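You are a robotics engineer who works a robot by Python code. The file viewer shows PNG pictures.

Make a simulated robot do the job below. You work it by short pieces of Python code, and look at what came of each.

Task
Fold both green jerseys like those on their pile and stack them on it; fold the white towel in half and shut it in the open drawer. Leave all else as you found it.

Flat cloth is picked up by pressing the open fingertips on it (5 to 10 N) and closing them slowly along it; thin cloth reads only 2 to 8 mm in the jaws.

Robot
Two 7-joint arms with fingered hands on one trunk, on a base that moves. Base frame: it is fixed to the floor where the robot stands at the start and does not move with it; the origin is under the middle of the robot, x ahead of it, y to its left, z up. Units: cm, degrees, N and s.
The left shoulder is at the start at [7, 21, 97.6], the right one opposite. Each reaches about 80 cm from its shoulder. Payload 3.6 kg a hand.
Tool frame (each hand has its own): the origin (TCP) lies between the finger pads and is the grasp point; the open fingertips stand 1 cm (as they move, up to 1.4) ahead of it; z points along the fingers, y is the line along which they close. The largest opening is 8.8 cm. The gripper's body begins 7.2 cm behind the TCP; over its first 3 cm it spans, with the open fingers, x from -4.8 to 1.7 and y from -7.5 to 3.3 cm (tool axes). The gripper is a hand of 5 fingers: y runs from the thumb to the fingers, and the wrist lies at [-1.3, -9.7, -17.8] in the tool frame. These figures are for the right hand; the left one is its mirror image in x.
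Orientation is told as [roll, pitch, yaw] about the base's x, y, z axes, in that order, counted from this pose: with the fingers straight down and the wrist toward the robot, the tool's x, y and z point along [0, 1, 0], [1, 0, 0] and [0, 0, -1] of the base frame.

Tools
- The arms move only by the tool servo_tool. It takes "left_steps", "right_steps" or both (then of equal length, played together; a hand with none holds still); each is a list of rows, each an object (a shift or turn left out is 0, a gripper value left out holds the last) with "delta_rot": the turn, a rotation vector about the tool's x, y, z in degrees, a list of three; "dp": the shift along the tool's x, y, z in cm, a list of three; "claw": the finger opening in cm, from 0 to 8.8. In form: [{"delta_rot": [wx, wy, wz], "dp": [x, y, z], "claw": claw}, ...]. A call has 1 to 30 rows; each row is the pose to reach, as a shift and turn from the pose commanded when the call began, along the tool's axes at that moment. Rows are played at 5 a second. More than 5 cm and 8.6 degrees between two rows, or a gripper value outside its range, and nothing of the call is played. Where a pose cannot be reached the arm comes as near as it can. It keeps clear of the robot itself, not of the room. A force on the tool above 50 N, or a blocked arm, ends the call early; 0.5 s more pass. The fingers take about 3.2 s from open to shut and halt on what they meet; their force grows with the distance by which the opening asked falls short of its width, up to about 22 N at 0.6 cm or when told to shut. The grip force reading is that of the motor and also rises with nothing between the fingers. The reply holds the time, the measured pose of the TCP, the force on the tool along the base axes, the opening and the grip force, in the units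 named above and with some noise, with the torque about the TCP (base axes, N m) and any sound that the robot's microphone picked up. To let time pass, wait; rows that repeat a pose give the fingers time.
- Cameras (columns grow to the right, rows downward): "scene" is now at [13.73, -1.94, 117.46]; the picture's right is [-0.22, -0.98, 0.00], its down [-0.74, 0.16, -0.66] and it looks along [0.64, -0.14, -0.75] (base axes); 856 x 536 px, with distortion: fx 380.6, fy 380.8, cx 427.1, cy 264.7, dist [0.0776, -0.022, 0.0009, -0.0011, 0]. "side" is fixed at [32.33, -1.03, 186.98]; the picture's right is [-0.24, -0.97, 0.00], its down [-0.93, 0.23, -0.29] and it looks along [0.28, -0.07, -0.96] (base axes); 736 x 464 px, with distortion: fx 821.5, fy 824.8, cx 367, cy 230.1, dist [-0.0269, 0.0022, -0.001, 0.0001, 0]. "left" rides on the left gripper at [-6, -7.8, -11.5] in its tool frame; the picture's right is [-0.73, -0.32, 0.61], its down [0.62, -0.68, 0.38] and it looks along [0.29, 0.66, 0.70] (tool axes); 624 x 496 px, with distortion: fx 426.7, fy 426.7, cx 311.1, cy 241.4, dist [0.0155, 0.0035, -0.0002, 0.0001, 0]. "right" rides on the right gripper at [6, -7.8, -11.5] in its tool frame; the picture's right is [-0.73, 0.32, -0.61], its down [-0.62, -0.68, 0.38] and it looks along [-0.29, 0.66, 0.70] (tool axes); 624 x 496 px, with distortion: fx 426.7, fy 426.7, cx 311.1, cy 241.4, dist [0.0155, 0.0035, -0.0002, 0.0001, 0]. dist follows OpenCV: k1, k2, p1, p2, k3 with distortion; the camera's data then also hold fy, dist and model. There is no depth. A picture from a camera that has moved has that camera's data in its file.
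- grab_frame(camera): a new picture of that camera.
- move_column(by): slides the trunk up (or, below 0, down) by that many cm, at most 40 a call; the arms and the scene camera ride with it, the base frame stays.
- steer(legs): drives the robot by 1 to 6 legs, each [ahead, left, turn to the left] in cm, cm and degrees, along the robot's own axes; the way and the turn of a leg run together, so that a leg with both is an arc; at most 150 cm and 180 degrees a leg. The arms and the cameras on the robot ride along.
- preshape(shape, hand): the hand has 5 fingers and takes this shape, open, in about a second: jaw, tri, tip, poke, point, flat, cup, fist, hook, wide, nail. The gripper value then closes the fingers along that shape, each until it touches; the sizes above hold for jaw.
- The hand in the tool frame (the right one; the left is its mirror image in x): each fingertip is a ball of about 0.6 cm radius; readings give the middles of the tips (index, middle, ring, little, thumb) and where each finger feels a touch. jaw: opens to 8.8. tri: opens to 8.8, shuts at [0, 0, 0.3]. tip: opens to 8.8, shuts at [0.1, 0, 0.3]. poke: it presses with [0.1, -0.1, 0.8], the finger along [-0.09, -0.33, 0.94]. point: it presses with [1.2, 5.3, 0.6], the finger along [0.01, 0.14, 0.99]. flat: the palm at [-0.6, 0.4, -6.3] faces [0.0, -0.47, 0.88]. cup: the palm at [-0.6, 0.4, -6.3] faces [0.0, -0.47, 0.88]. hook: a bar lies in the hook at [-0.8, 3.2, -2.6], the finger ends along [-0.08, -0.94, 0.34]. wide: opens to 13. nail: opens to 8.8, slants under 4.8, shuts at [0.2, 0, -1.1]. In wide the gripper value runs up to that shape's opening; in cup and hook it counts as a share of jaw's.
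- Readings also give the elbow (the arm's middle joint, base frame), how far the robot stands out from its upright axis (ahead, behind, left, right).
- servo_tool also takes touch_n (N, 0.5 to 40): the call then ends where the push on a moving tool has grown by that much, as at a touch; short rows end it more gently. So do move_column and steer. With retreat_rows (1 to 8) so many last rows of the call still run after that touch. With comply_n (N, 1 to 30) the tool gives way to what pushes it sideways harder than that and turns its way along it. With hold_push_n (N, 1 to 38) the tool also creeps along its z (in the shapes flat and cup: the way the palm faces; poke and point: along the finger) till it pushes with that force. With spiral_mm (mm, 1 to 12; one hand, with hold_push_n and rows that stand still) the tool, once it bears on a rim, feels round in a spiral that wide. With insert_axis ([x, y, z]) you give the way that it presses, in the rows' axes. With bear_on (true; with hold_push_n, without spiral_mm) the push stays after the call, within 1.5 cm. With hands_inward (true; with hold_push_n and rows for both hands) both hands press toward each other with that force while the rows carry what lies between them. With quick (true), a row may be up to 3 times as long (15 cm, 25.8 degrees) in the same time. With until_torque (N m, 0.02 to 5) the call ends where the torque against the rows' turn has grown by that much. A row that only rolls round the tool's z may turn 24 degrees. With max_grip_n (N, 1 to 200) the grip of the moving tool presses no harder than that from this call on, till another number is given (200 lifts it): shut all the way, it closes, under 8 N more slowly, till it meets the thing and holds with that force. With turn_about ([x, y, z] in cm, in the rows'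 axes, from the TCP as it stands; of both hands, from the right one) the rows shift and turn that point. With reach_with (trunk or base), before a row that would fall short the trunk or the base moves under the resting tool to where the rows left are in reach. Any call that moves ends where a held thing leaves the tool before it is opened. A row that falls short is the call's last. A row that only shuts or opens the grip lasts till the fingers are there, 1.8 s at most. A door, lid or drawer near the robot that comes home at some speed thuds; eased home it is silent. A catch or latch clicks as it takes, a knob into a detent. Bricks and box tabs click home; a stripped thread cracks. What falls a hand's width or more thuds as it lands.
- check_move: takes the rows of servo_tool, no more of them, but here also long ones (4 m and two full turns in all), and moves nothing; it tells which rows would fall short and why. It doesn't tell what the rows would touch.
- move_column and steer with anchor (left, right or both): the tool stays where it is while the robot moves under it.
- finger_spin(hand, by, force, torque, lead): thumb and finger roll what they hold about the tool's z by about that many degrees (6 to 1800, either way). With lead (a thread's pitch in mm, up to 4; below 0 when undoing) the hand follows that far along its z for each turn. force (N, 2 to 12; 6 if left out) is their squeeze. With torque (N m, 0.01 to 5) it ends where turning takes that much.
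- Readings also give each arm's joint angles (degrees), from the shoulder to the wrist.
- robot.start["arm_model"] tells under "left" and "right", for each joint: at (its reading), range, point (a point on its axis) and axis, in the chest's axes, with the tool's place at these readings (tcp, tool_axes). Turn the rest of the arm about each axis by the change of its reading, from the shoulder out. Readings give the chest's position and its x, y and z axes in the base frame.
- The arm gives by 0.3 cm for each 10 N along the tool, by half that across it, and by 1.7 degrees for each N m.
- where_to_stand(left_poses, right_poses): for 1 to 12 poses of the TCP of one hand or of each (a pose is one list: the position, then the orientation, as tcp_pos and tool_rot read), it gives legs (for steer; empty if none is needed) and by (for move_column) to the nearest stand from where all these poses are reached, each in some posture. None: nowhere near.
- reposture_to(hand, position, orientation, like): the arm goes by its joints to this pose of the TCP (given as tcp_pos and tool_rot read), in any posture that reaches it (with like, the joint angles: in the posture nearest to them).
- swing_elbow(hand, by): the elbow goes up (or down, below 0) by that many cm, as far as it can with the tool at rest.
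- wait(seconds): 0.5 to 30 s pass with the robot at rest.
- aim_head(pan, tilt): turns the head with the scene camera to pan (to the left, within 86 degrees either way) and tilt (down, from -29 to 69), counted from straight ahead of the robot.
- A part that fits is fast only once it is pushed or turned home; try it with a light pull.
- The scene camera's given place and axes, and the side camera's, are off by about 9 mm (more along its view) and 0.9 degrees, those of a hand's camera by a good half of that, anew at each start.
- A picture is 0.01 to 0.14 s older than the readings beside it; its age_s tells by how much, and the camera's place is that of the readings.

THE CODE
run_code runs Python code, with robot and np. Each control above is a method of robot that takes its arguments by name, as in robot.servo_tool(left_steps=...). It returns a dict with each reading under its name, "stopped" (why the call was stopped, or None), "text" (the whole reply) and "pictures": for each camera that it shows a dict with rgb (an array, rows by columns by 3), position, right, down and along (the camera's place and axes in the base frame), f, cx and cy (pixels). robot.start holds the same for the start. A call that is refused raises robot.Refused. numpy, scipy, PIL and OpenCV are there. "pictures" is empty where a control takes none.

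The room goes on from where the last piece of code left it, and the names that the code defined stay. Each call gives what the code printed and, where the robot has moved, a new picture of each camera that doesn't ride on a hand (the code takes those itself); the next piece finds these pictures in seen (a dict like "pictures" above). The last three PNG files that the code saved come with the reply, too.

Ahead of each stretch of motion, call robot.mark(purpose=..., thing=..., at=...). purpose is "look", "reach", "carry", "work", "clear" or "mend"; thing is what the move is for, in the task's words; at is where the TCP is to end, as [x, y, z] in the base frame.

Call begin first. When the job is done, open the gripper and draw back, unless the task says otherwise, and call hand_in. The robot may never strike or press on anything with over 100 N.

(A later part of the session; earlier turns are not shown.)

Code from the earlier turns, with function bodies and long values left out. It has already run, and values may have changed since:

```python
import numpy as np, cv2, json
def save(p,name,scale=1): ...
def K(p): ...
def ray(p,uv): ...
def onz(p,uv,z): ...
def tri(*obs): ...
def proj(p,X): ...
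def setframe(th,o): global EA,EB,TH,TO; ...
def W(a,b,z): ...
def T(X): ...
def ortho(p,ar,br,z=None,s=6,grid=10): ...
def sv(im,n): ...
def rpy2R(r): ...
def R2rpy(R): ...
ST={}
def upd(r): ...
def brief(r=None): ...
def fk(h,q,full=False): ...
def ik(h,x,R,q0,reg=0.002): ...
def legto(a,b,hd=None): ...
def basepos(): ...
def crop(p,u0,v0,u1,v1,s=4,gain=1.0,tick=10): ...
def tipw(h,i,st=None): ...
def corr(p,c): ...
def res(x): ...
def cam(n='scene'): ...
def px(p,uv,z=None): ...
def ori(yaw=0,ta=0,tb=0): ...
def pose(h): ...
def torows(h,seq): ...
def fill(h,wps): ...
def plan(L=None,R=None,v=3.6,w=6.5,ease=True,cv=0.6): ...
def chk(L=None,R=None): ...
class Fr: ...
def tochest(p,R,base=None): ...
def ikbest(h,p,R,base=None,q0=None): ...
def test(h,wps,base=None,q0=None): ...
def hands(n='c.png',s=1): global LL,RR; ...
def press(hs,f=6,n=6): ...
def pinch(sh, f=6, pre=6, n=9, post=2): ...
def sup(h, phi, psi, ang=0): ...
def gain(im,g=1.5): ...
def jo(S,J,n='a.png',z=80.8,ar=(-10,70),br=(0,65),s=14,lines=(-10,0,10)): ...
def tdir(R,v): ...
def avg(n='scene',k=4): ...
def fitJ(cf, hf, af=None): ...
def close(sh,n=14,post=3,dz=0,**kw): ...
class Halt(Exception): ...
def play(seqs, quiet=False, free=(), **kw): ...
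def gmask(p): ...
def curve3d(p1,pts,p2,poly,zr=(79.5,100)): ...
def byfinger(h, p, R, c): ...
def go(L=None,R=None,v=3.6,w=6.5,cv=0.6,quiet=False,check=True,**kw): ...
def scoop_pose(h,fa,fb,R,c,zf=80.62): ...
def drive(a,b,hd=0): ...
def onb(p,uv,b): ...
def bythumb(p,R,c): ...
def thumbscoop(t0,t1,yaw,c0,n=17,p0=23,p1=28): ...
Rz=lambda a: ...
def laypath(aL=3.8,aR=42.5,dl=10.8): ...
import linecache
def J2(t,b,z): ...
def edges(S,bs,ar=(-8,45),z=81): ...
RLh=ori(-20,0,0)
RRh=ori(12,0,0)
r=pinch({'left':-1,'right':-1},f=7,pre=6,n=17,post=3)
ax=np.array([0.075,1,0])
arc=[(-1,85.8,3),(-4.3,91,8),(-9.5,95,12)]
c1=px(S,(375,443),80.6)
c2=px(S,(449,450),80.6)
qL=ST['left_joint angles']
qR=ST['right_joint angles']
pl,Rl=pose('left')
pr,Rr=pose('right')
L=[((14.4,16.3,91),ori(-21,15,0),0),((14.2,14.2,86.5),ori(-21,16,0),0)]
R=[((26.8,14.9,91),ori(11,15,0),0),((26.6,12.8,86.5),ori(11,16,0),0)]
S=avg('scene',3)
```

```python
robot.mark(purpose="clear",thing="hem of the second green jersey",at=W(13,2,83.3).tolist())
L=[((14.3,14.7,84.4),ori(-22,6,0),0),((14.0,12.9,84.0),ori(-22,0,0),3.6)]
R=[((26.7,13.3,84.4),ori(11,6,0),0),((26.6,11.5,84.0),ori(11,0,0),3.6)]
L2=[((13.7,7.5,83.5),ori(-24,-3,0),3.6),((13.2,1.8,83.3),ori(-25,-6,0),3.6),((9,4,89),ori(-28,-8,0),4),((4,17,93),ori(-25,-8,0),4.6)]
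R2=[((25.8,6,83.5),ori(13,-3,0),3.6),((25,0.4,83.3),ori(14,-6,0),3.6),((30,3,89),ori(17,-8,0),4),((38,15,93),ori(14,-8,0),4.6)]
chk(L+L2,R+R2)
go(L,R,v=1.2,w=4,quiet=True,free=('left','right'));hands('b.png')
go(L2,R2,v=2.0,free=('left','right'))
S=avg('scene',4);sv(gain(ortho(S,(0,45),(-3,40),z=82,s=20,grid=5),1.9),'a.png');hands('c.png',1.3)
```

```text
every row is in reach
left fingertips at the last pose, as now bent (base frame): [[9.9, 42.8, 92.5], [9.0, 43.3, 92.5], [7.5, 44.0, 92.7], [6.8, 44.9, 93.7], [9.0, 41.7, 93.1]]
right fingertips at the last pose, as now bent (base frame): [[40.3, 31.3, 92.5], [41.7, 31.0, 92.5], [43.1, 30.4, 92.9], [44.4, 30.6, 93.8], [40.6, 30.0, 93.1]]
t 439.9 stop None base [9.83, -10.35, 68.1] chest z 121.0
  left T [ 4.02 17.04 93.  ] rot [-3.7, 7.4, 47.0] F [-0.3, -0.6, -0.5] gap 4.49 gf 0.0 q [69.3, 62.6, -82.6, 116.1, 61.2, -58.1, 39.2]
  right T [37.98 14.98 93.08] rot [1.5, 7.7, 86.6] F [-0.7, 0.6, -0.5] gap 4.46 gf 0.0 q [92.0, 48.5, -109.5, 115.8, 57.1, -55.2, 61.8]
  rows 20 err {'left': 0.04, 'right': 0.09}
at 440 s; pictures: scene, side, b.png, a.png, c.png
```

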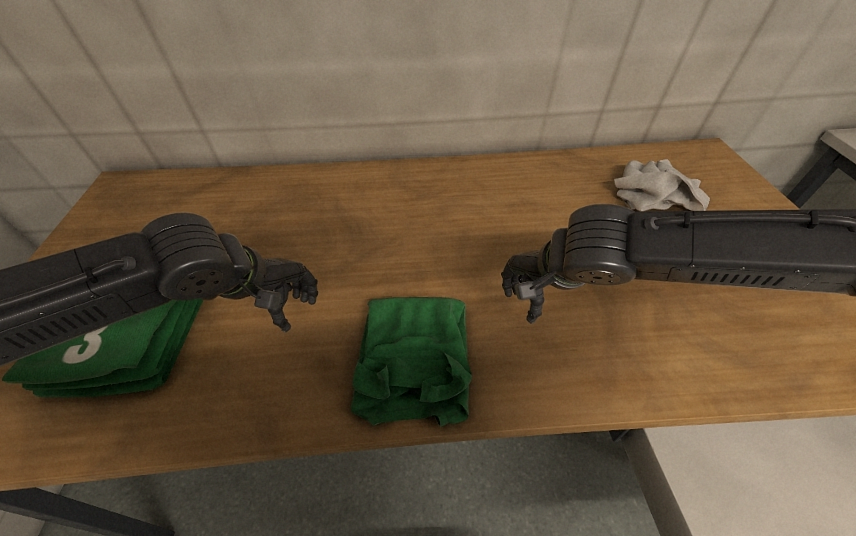

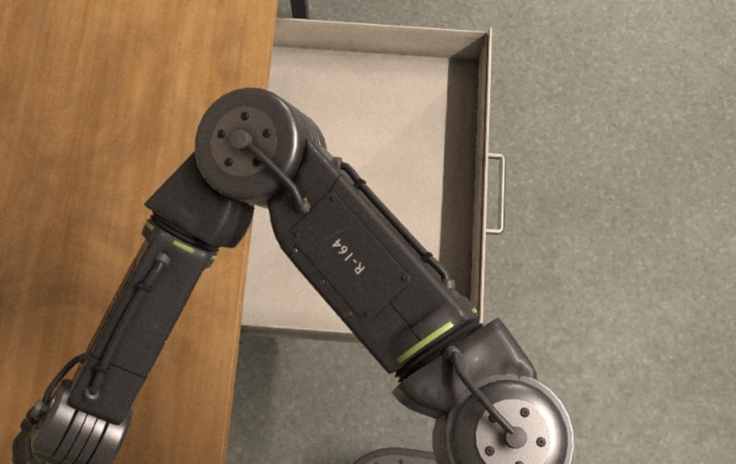

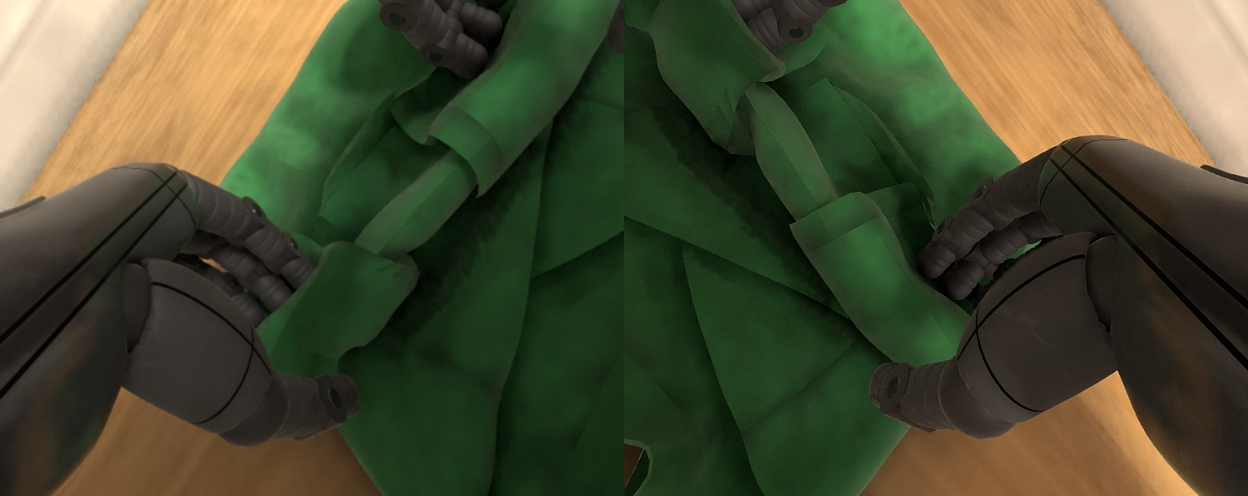

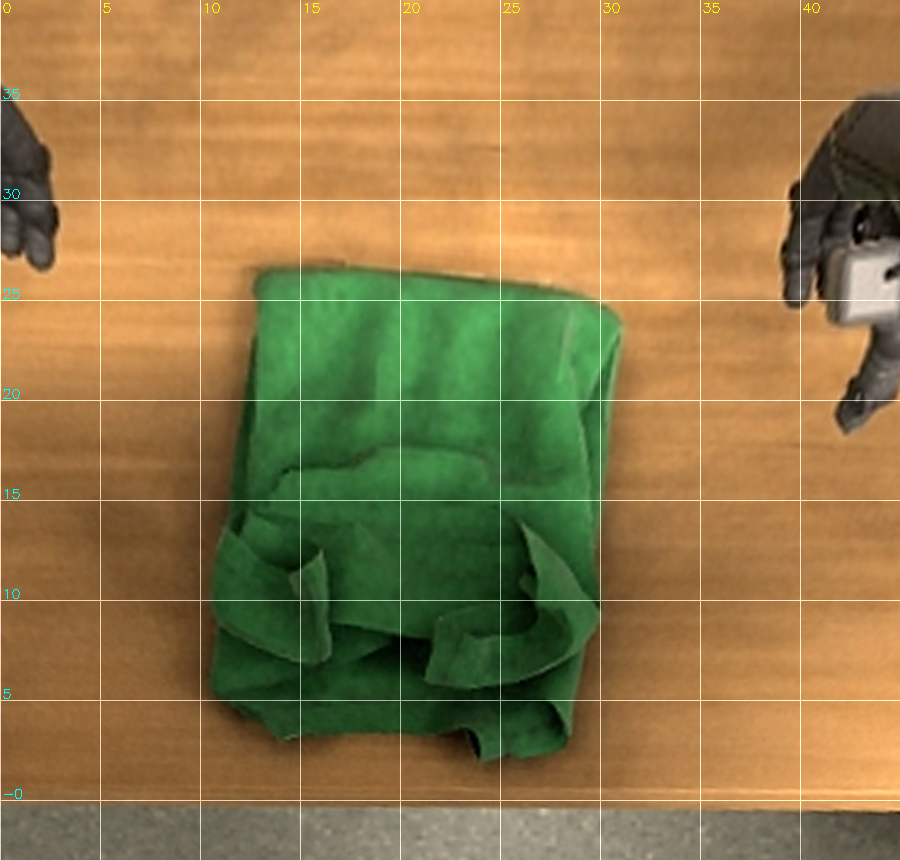

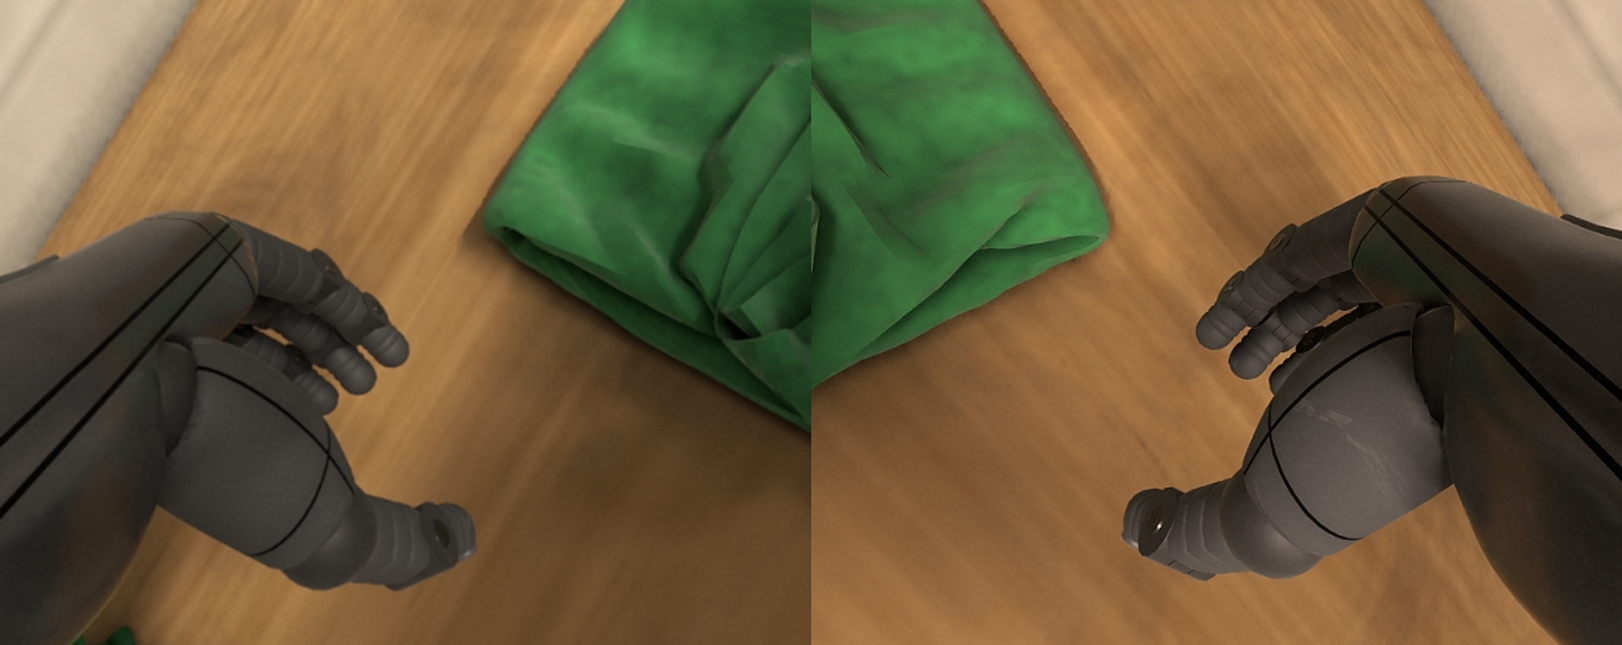

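```python
LL=avg('left',3);RR=avg('right',3)
sv(crop(S,340,285,490,435,7,2.8),'a.png')
sv(np.hstack([crop(LL,360,0,624,340,3,2.2,20),crop(RR,0,0,264,340,3,2.2,20)]),'b.png')
```

```text
at 440 s; pictures: a.png, b.png
```

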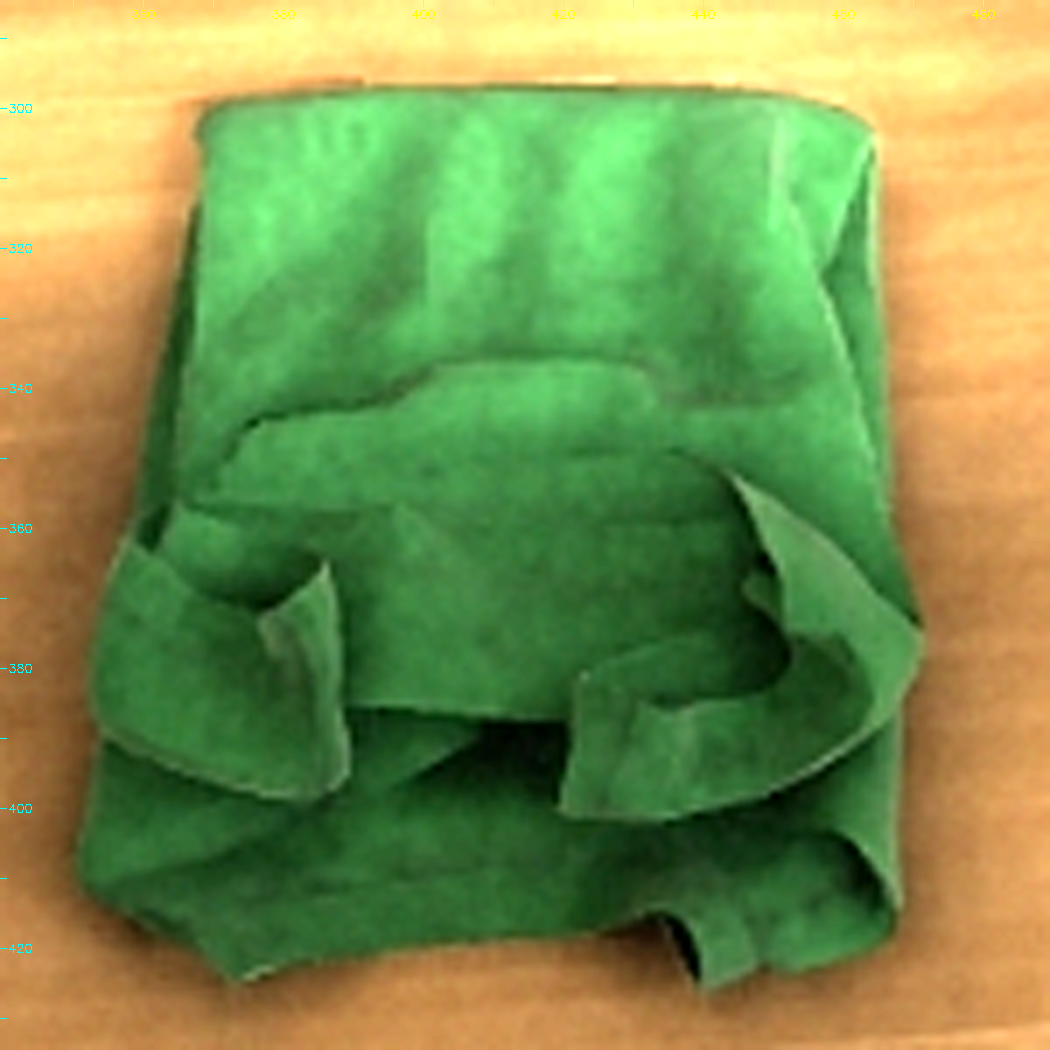

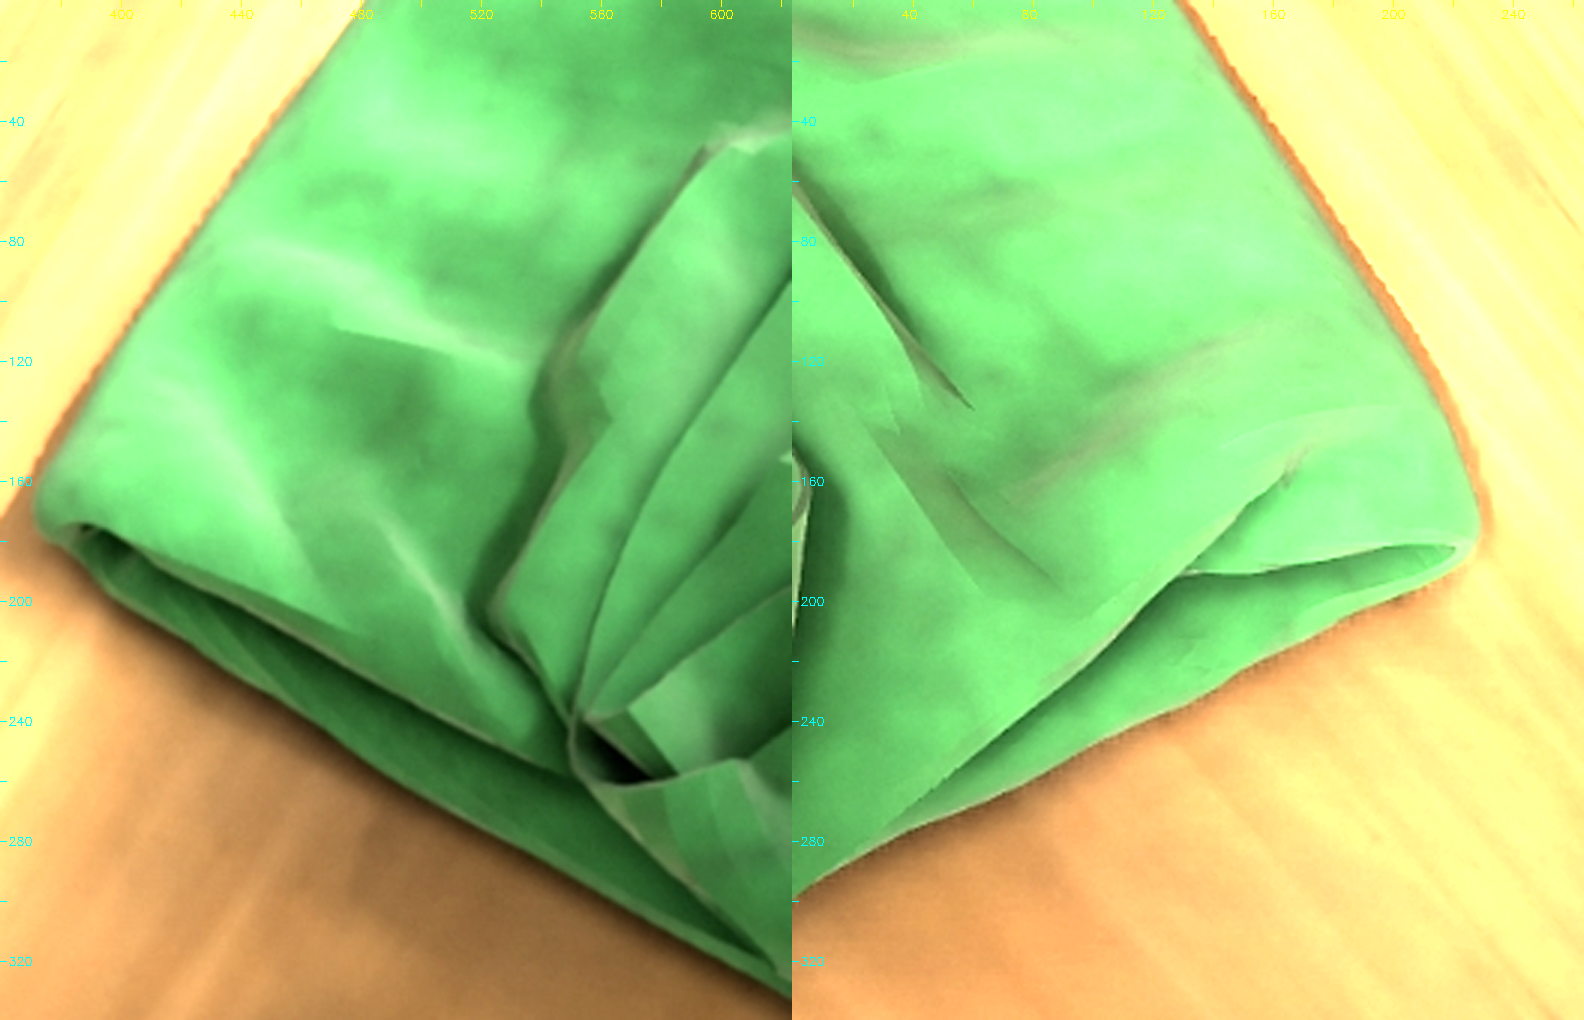

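```python
for n,a,b in [('pleat L',(375,346),(524,201)),('pleat M',(402,336.5),(544,121)),('pleat R',(431,337.5),(596,48)),('fan',(365,357),(553,240)),('flap tip',(386,365),(622,152)),('U left',(368,303),(376,176))]:
    x,e=tri((S,a),(LL,b));print(n,T(x),e)
for n,a,b in [('pleat end',(453,342),(61,136)),('U right',(465,305),(227,181)),('notch',(457,322),(129,190)),('flap tip',(444,352),(5,160))]:
    x,e=tri((S,a),(RR,b));print(n,T(x),e)
_=curve3d(S,[(380,354),(395,352),(410,350.5)],LL,[(553,235),(560,200),(572,165),(595,125),(623,90)],zr=(80,88))
```

```text
pleat L [14.39 15.78 83.2 ] [0.2, 0.2]
pleat M [19.02 17.09 83.24] [0.13, 0.13]
pleat R [24.09 16.83 82.68] [0.21, 0.21]
fan [12.83 13.54 83.73] [0.18, 0.18]
flap tip [16.74 11.93 85.09] [1.04, 1.04]
U left [12.9  24.95 83.04] [0.04, 0.04]
pleat end [27.02 14.19 86.87] [1.12, 1.12]
U right [31.35 24.56 80.63] [0.15, 0.15]
notch [29.   17.76 84.24] [0.54, 0.54]
flap tip [25.65 13.28 84.15] [0.48, 0.48]
(380, 354) [15.05 14.53 82.2 ] 0.3
(395, 352) [17.56 15.22 81.2 ] 0.3
(410, 350.5) [20.18 15.45 80.85] 0.3
at 440 s; pictures: none, as the robot has not moved
```

```python
Rw=ori(2,-16,3)
R=[((27,19,89.5),ori(6,-13,2),4.5),((20.4,18,85.3),Rw,4.5),((20.1,15.5,83.85),Rw,4.5),((19.3,8,83.75),Rw,4.5),((18.6,1,83.3),ori(4,-19,5),4.5),((18.2,-2.5,83.2),ori(5,-20,6),4.5),((23,0,90),ori(8,-20,8),4.5),((36,16,93),ori(12,-12,2),4.6)]
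chk(R=R)
robot.mark(purpose="mend",thing="stroke the hem of the second green jersey flat",at=W(18.2,-2.5,83.2).tolist())
go(R=R,v=2.4,free=('left','right'))
S=avg('scene',4);sv(gain(ortho(S,(0,45),(-6,37),z=82,s=20,grid=5),1.9),'a.png');hands('c.png',1.3)
```

```text
every row is in reach
right fingertips at the last pose, as now bent (base frame): [[38.9, 34.2, 92.2], [40.2, 34.0, 92.1], [41.7, 34.0, 92.3], [43.1, 34.2, 93.1], [38.8, 28.5, 93.4]]
t 447.4 stop None base [9.83, -10.35, 68.1] chest z 120.93
  left T [ 3.96 17.01 93.01] rot [-3.6, 7.4, 47.1] F [-0.4, 0.2, -0.3] gap 4.49 gf 0.0 q [71.2, 62.8, -84.8, 116.3, 61.4, -57.4, 39.7]
  right T [36.02 16.1  92.87] rot [4.8, 11.6, 85.0] F [-0.6, 0.7, 0.2] gap 4.49 gf 0.0 q [98.6, 41.6, -117.2, 109.8, 66.8, -49.8, 63.6]
  rows 32 err {'right': 0.16}
at 447 s; pictures: scene, side, a.png, c.png
```

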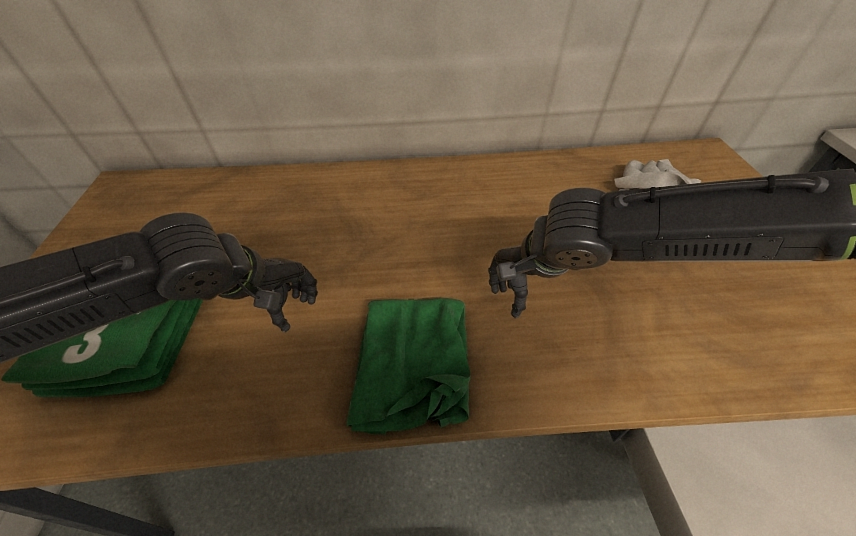

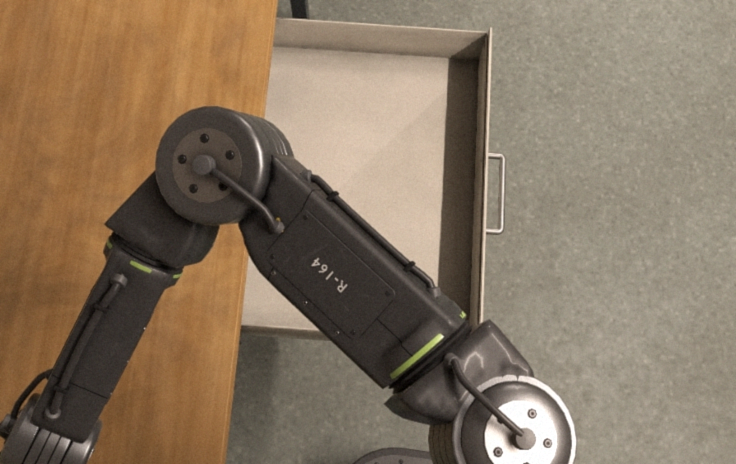

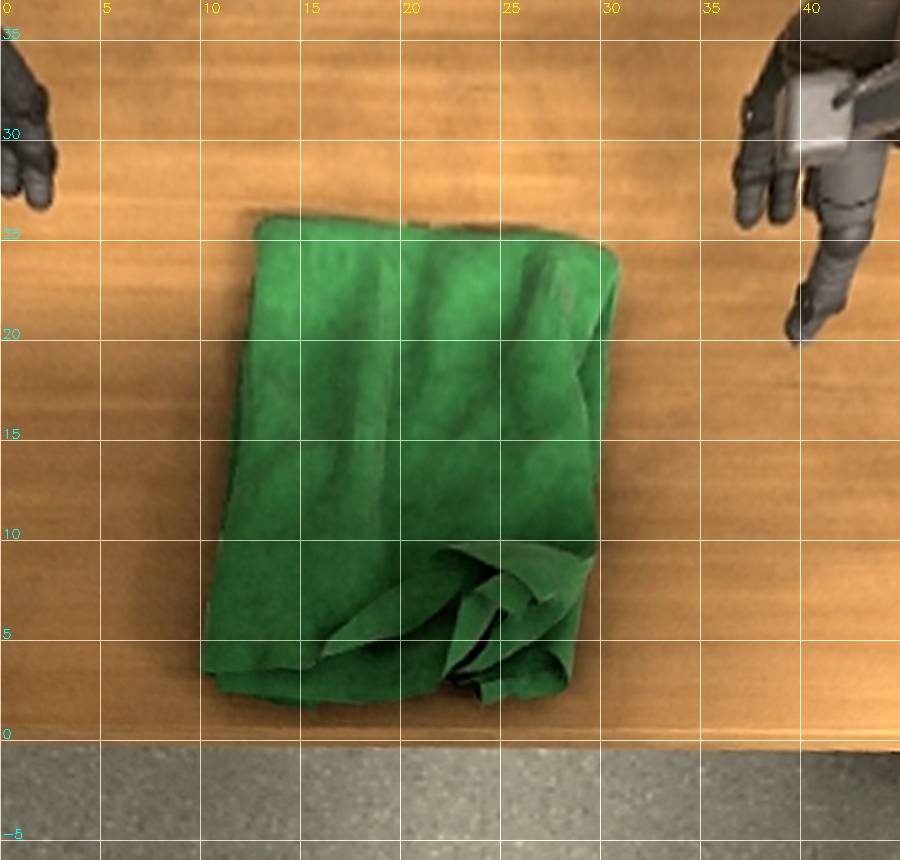

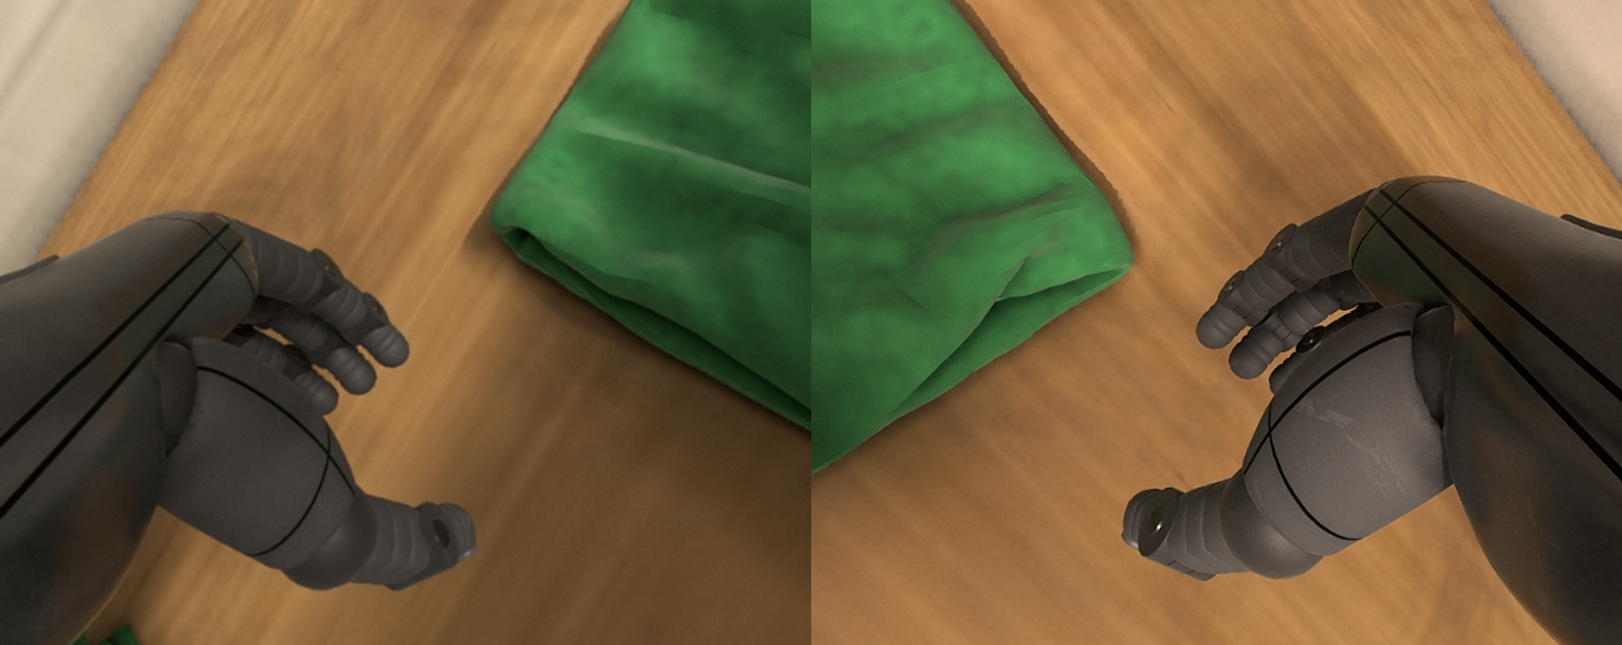

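```python
Rw=ori(10,-16,3)
R=[((27.5,13.5,88.5),ori(10,-14,2),4.5),((23.3,11.8,85),Rw,4.5),((23.3,9.8,83.7),Rw,4.5),((24.2,4,83.45),Rw,4.5),((25.0,-1,83.1),ori(10,-19,5),4.5),((25.3,-3.5,83.1),ori(10,-20,6),4.5),((29,0,90),ori(11,-20,8),4.5),((36,18,93),ori(12,-14,2),4.6)]
chk(R=R)
robot.mark(purpose="mend",thing="stroke the hem corner of the second green jersey flat",at=W(25.3,-3.5,83.1).tolist())
go(R=R,v=2.4,free=('left','right'))
S=avg('scene',4);sv(gain(ortho(S,(0,45),(-6,37),z=82,s=20,grid=5),1.9),'a.png');hands('c.png',1.3)
```

```text
every row is in reach
right fingertips at the last pose, as now bent (base frame): [[39.5, 36.1, 92.1], [40.8, 35.9, 92.0], [42.3, 35.9, 92.2], [43.7, 36.2, 93.0], [39.5, 30.5, 93.5]]
t 453.3 stop None base [9.83, -10.35, 68.1] chest z 121.02
  left T [ 3.95 17.   93.  ] rot [-3.6, 7.4, 47.1] F [-0.9, 0.2, 0.1] gap 4.49 gf 0.0 q [71.1, 62.8, -84.8, 116.3, 61.3, -57.3, 39.8]
  right T [35.95 18.03 93.03] rot [4.6, 13.2, 85.0] F [-1.0, 0.5, -0.4] gap 4.49 gf 0.1 q [100.0, 38.1, -118.8, 103.8, 73.2, -48.2, 58.9]
  rows 27 err {'right': 0.06}
at 453 s; pictures: scene, side, a.png, c.png
```

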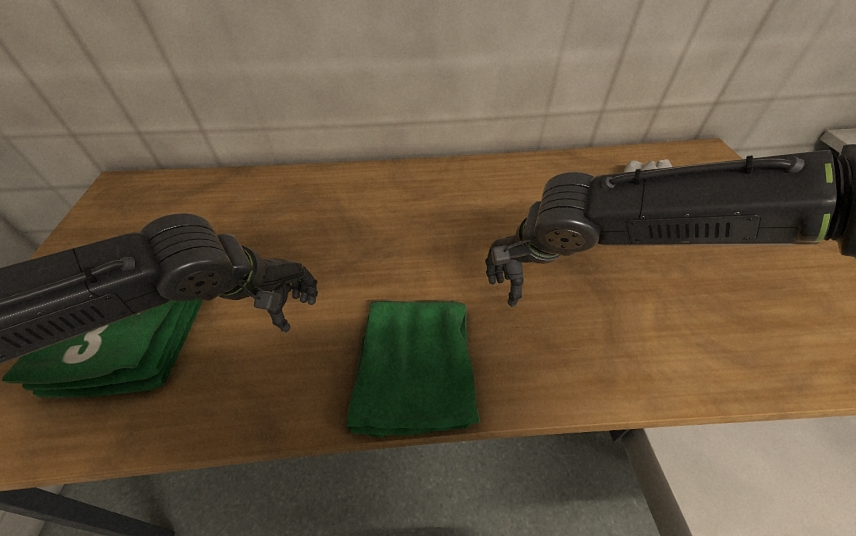

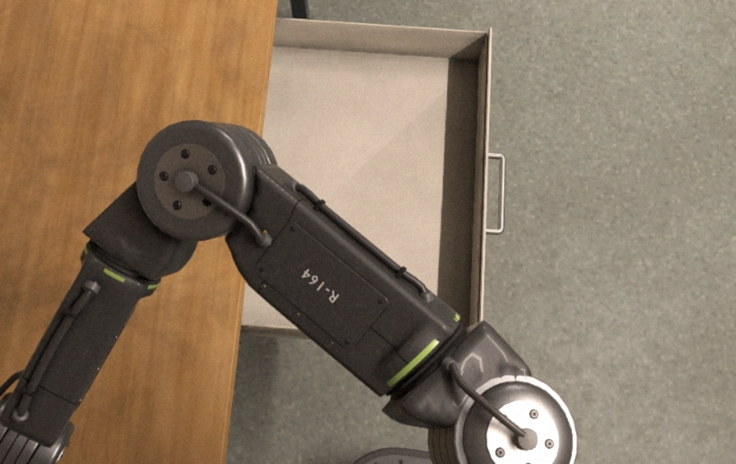

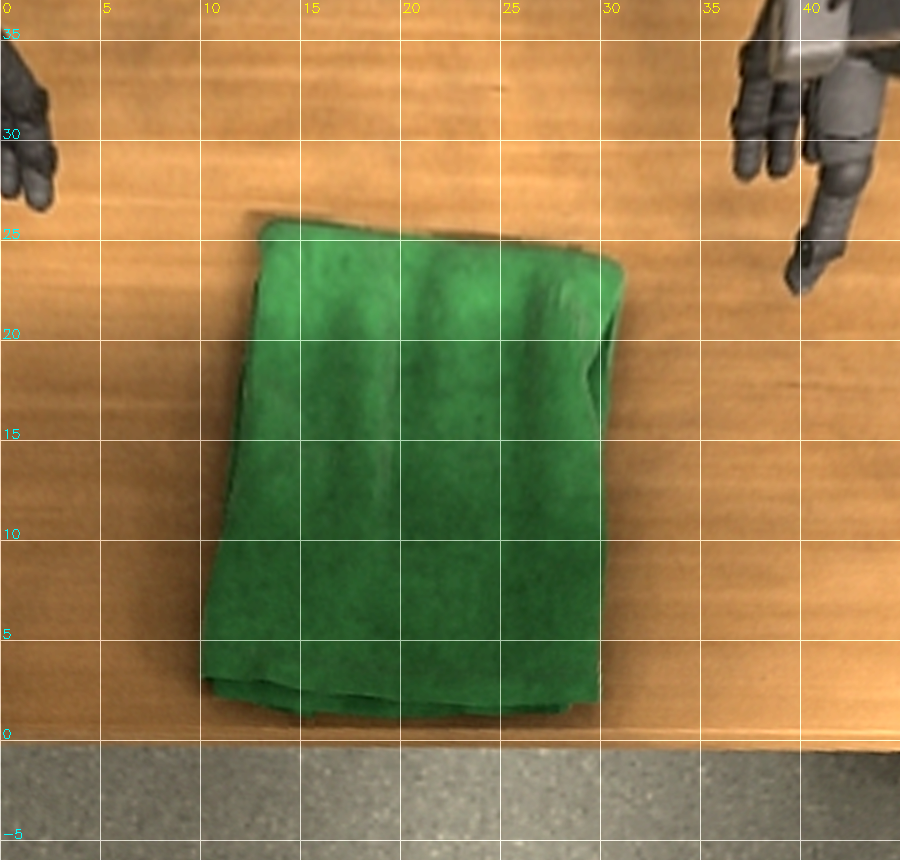

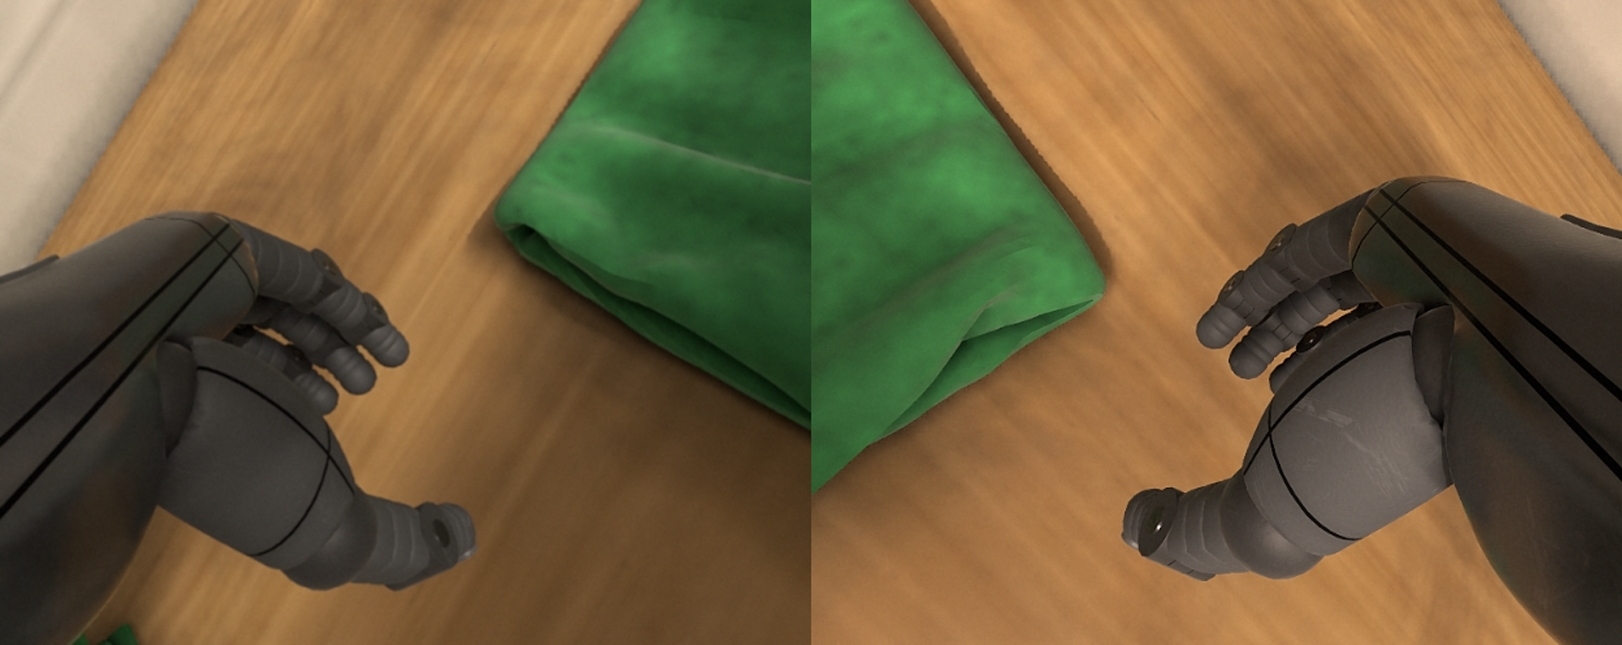

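```python
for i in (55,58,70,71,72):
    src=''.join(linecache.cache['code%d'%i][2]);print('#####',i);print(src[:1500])
for n,a,p,b in [('U left',(370,306),LL,(499/1.3,214/1.3)),('U right',(465.5,307),RR,((1102-811)/1.3,287/1.3))]:
    x,e=tri((S,a),(p,b));print(n,T(x),e)
sv(np.hstack([gain(ortho(LL,(8,28),(14,34),z=81.3,s=30,grid=2),1.5),gain(ortho(RR,(16,36),(14,34),z=81.3,s=30,grid=2),1.3)]),'a.png')
```

```text
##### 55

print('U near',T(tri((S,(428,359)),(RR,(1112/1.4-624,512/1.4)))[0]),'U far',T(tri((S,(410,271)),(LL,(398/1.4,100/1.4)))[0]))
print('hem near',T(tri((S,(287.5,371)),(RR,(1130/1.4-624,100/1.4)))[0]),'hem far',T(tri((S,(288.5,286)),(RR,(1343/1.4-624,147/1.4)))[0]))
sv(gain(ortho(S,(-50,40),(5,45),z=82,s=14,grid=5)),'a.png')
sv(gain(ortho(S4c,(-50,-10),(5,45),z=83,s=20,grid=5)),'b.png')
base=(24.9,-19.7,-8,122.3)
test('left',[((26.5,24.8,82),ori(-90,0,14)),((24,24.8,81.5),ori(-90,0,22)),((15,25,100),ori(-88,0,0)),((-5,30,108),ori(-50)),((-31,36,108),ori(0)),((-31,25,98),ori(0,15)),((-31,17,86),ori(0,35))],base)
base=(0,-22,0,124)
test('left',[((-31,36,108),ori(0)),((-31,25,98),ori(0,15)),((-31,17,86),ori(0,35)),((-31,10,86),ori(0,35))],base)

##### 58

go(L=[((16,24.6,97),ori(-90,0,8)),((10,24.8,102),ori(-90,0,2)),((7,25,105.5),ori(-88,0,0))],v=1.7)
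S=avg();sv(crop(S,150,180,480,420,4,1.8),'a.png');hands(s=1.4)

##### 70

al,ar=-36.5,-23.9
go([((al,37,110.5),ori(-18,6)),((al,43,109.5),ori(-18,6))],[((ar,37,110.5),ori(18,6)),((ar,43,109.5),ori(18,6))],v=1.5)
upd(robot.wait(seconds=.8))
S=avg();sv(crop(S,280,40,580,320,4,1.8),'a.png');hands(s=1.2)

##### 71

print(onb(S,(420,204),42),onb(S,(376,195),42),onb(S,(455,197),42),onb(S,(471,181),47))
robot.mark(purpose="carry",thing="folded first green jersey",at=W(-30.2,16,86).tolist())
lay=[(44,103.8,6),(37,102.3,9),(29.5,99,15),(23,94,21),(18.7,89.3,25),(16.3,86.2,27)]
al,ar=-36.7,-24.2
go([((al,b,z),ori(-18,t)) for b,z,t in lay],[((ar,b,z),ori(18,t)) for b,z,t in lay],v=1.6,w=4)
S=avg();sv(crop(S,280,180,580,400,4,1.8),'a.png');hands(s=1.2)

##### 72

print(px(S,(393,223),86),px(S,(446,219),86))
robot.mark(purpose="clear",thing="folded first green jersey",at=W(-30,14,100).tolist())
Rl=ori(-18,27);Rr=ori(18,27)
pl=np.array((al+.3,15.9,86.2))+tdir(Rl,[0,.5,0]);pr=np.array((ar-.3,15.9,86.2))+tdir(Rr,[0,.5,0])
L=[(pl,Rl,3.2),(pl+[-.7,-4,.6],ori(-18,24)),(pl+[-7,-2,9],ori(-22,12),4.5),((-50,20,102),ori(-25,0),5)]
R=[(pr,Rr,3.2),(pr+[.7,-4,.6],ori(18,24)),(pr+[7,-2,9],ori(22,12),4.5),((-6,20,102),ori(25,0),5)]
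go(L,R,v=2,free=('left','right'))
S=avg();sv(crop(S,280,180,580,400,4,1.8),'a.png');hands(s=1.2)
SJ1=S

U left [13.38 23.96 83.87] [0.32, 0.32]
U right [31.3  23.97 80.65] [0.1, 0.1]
at 453 s; pictures: a.png
```

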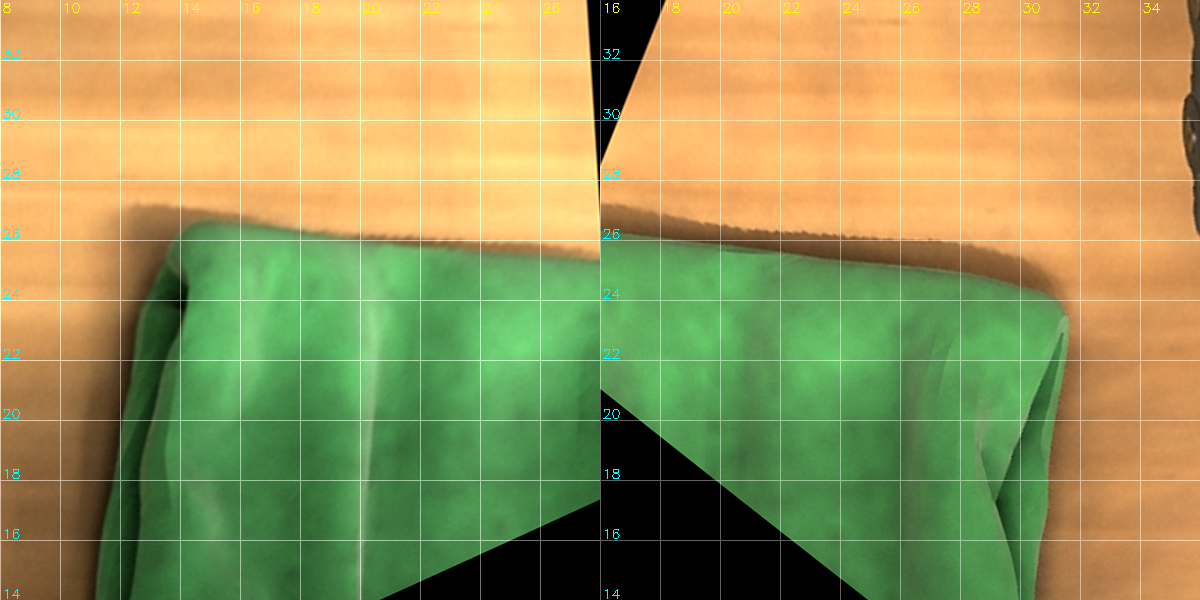

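```python
def tips(h,c):
    s=1 if h=='right' else -1;y=c/2+.6
    return np.array([[.5*s,y,.28],[-.9*s,y,.3],[-2.3*s,y,0],[-3.6*s,y+.2,-1.05],[0,-y,.33]])
def hori(yaw,ta=0,tb=0): return Rz(yaw)@ori(0,ta,tb)
def fscoop(h,th,R,c,zf):
    t=np.array([tdir(R,x) for x in tips(h,c)])
    return np.array([th[0]-t[4,0],th[1]-t[4,1],zf-t[:4,2].min()])
thL=(15.7,21.0);thR=(27.8,19.9)
def RLs(ta): return hori(-24,ta,-9)
def RRs_(ta): return hori(12,ta,9)
pL0=fscoop('left',thL,RLs(-14),6,80.72);pR0=fscoop('right',thR,RRs_(-14),6,80.72);print(pL0,pR0)
for h,p,R_ in(('left',pL0,RLs(-14)),('right',pR0,RRs_(-14))): print([np.round(p+tdir(R_,x),1).tolist() for x in tips(h,6)])
sq={'left':[],'right':[]};n=18
for i in range(1,n+1):
    u=i/n;c=6*(1-u);ce=max(c,1.0);ta=-14-10*u
    sq['left'].append((fscoop('left',thL,RLs(ta),ce,80.8),RLs(ta),c));sq['right'].append((fscoop('right',thR,RRs_(ta),ce,80.8),RRs_(ta),c))
print(sq['left'][-1][0],sq['right'][-1][0])
def lift(d,z,ta,lean,u):
    c=np.array([21.9,20.6])+np.array([.1,1])*d;an=np.radians(-5.5*(1-u));e=np.array([np.cos(an),np.sin(an)])*6.15
    return (np.r_[c-e,z],hori(-18+np.degrees(an),ta,-lean),0),(np.r_[c+e,z],hori(18+np.degrees(an),ta,lean),0)
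lf=[lift(*x) for x in [(-.5,86,-20,8,0),(-3,93,-12,6,0),(-5.5,100,-5,4,0),(-4,107,2,2,.2),(1,111,6,1,.2)]]
chk([(pL0+[0,0,6],RLs(-14),6),(pL0,RLs(-14),6)]+sq['left'][::4]+[sq['left'][-1]]+[x[0] for x in lf],[(pR0+[0,0,6],RRs_(-14),6),(pR0,RRs_(-14),6)]+sq['right'][::4]+[sq['right'][-1]]+[x[1] for x in lf])
test('left',[x[0][:2] for x in lf],q0=ST['left_joint angles']);test('right',[x[1][:2] for x in lf],q0=ST['right_joint angles'])
```

```text
[17.11 24.28 82.02] [27.11 23.4  82.02]
[[19.0, 27.2, 81.0], [17.7, 27.7, 80.7], [16.4, 28.3, 80.8], [15.3, 29.3, 81.6], [15.7, 21.0, 82.6]]
[[25.9, 26.7, 81.0], [27.2, 26.9, 80.7], [28.6, 27.2, 80.8], [30.0, 27.9, 81.6], [27.8, 19.9, 82.6]]
[16.12 22.06 81.65] [27.61 21.02 81.65]
every row is in reach
left fingertips at the last pose, as now bent (base frame): [[24.0, 45.1, 111.0], [23.0, 46.0, 111.0], [21.9, 46.9, 111.3], [21.1, 47.8, 112.3], [20.0, 41.0, 110.4]]
right fingertips at the last pose, as now bent (base frame): [[33.0, 41.6, 111.0], [34.4, 41.5, 111.0], [35.8, 41.4, 111.3], [37.1, 41.4, 112.3], [33.1, 35.8, 110.5]]
left [15.73 20.69 86.  ] [ 77.  33. -99.  87.  73. -56.  44.] err 0.0 0.0 margin 25
left [15.48 18.19 93.  ] [  87.   40. -103.  106.   66.  -57.   58.] err 0.0 0.0 margin 24
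left [ 15.23  15.69 100.  ] [ 100.   45. -107.  120.   63.  -59.   67.] err 0.0 0.0 margin 22
left [ 15.37  17.07 107.  ] [ 112.   45. -108.  122.   66.  -60.   69.] err 0.0 0.0 margin 21
left [ 15.87  22.07 111.  ] [ 113.   42. -106.  112.   69.  -58.   62.] err 0.0 0.0 margin 23
right [27.97 19.51 86.  ] [  80.   24. -104.   84.   73.  -55.   54.] err 0.0 0.0 margin 26
right [27.72 17.01 93.  ] [  90.   30. -106.  103.   65.  -58.   68.] err 0.0 0.0 margin 23
right [ 27.47  14.51 100.  ] [ 104.   32. -110.  117.   63.  -60.   80.] err 0.0 0.0 margin 21
right [ 27.63  16.13 107.  ] [ 114.   33. -110.  118.   66.  -59.   78.] err 0.0 0.0 margin 22
right [ 28.13  21.13 111.  ] [ 115.   32. -107.  109.   69.  -58.   69.] err 0.0 0.0 margin 23
at 453 s; pictures: scene, side
```

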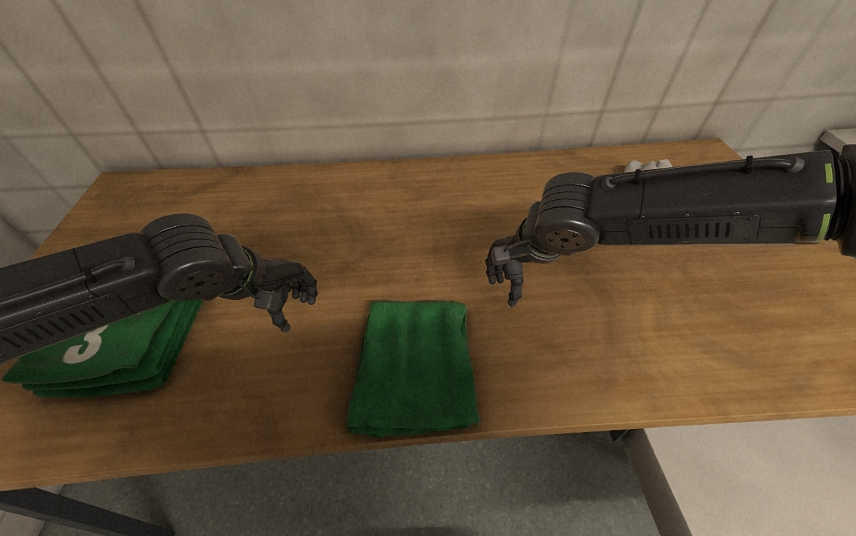

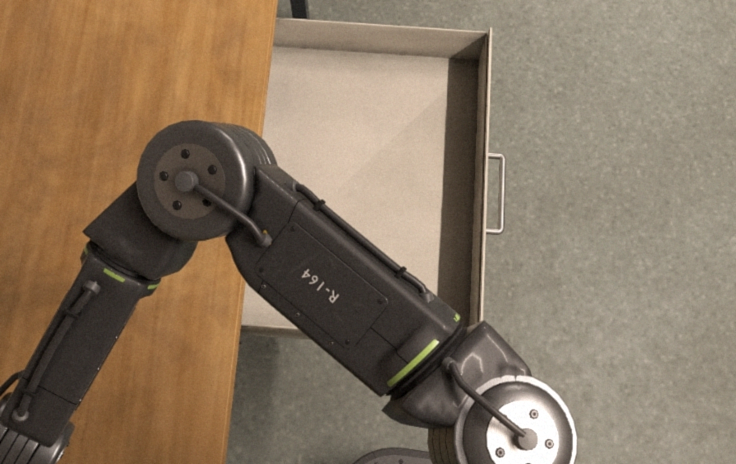

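```python
robot.mark(purpose="reach",thing="folded second green jersey",at=W(*sq['left'][-1][0]).tolist())
go(L=[(pL0+[-1.5,0,5.5],RLs(-14),6),(pL0,RLs(-14),6)],R=[(pR0+[1.5,0,5.5],RRs_(-14),6),(pR0,RRs_(-14),6)],v=2.6,free=('left','right'))
hands('b.png',1.3)
assert max(ST['left_wrist_force'][2],ST['right_wrist_force'][2])<8
play({h:s+[s[-1]]*4 for h,s in sq.items()},free=('left','right'));hands('c.png',1.3)
```

```text
t 455.8 stop None base [9.83, -10.35, 68.1] chest z 120.92
  left T [17.12 24.36 82.04] rot [-8.9, 13.9, 48.5] F [-0.7, 0.5, 1.3] gap 5.93 gf 0.1 q [64.4, 28.8, -85.8, 77.1, 63.0, -53.4, 37.0]
  right T [27.1  23.43 82.03] rot [9.2, 14.1, 84.4] F [0.0, 1.3, 1.3] gap 5.88 gf 0.0 q [82.7, 16.8, -116.9, 73.7, 75.6, -38.7, 56.2]
  rows 10 err {'left': 0.08, 'right': 0.03}
t 460.4 stop None base [9.83, -10.35, 68.1] chest z 120.92
  left T [16.19 22.07 81.65] rot [-9.1, 23.9, 48.4] F [1.5, -0.3, 0.4] gap 0.91 gf 22.0 q [65.9, 27.3, -87.1, 74.4, 70.9, -61.1, 33.9]
  right T [27.67 21.02 81.63] rot [9.2, 24.0, 84.5] F [-1.9, 2.0, 1.2] gap 1.03 gf 22.5 q [81.5, 16.1, -114.5, 70.9, 86.6, -47.0, 47.0]
  rows 22 err {'left': 0.08, 'right': 0.06}
at 460 s; pictures: scene, side, b.png, c.png
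```

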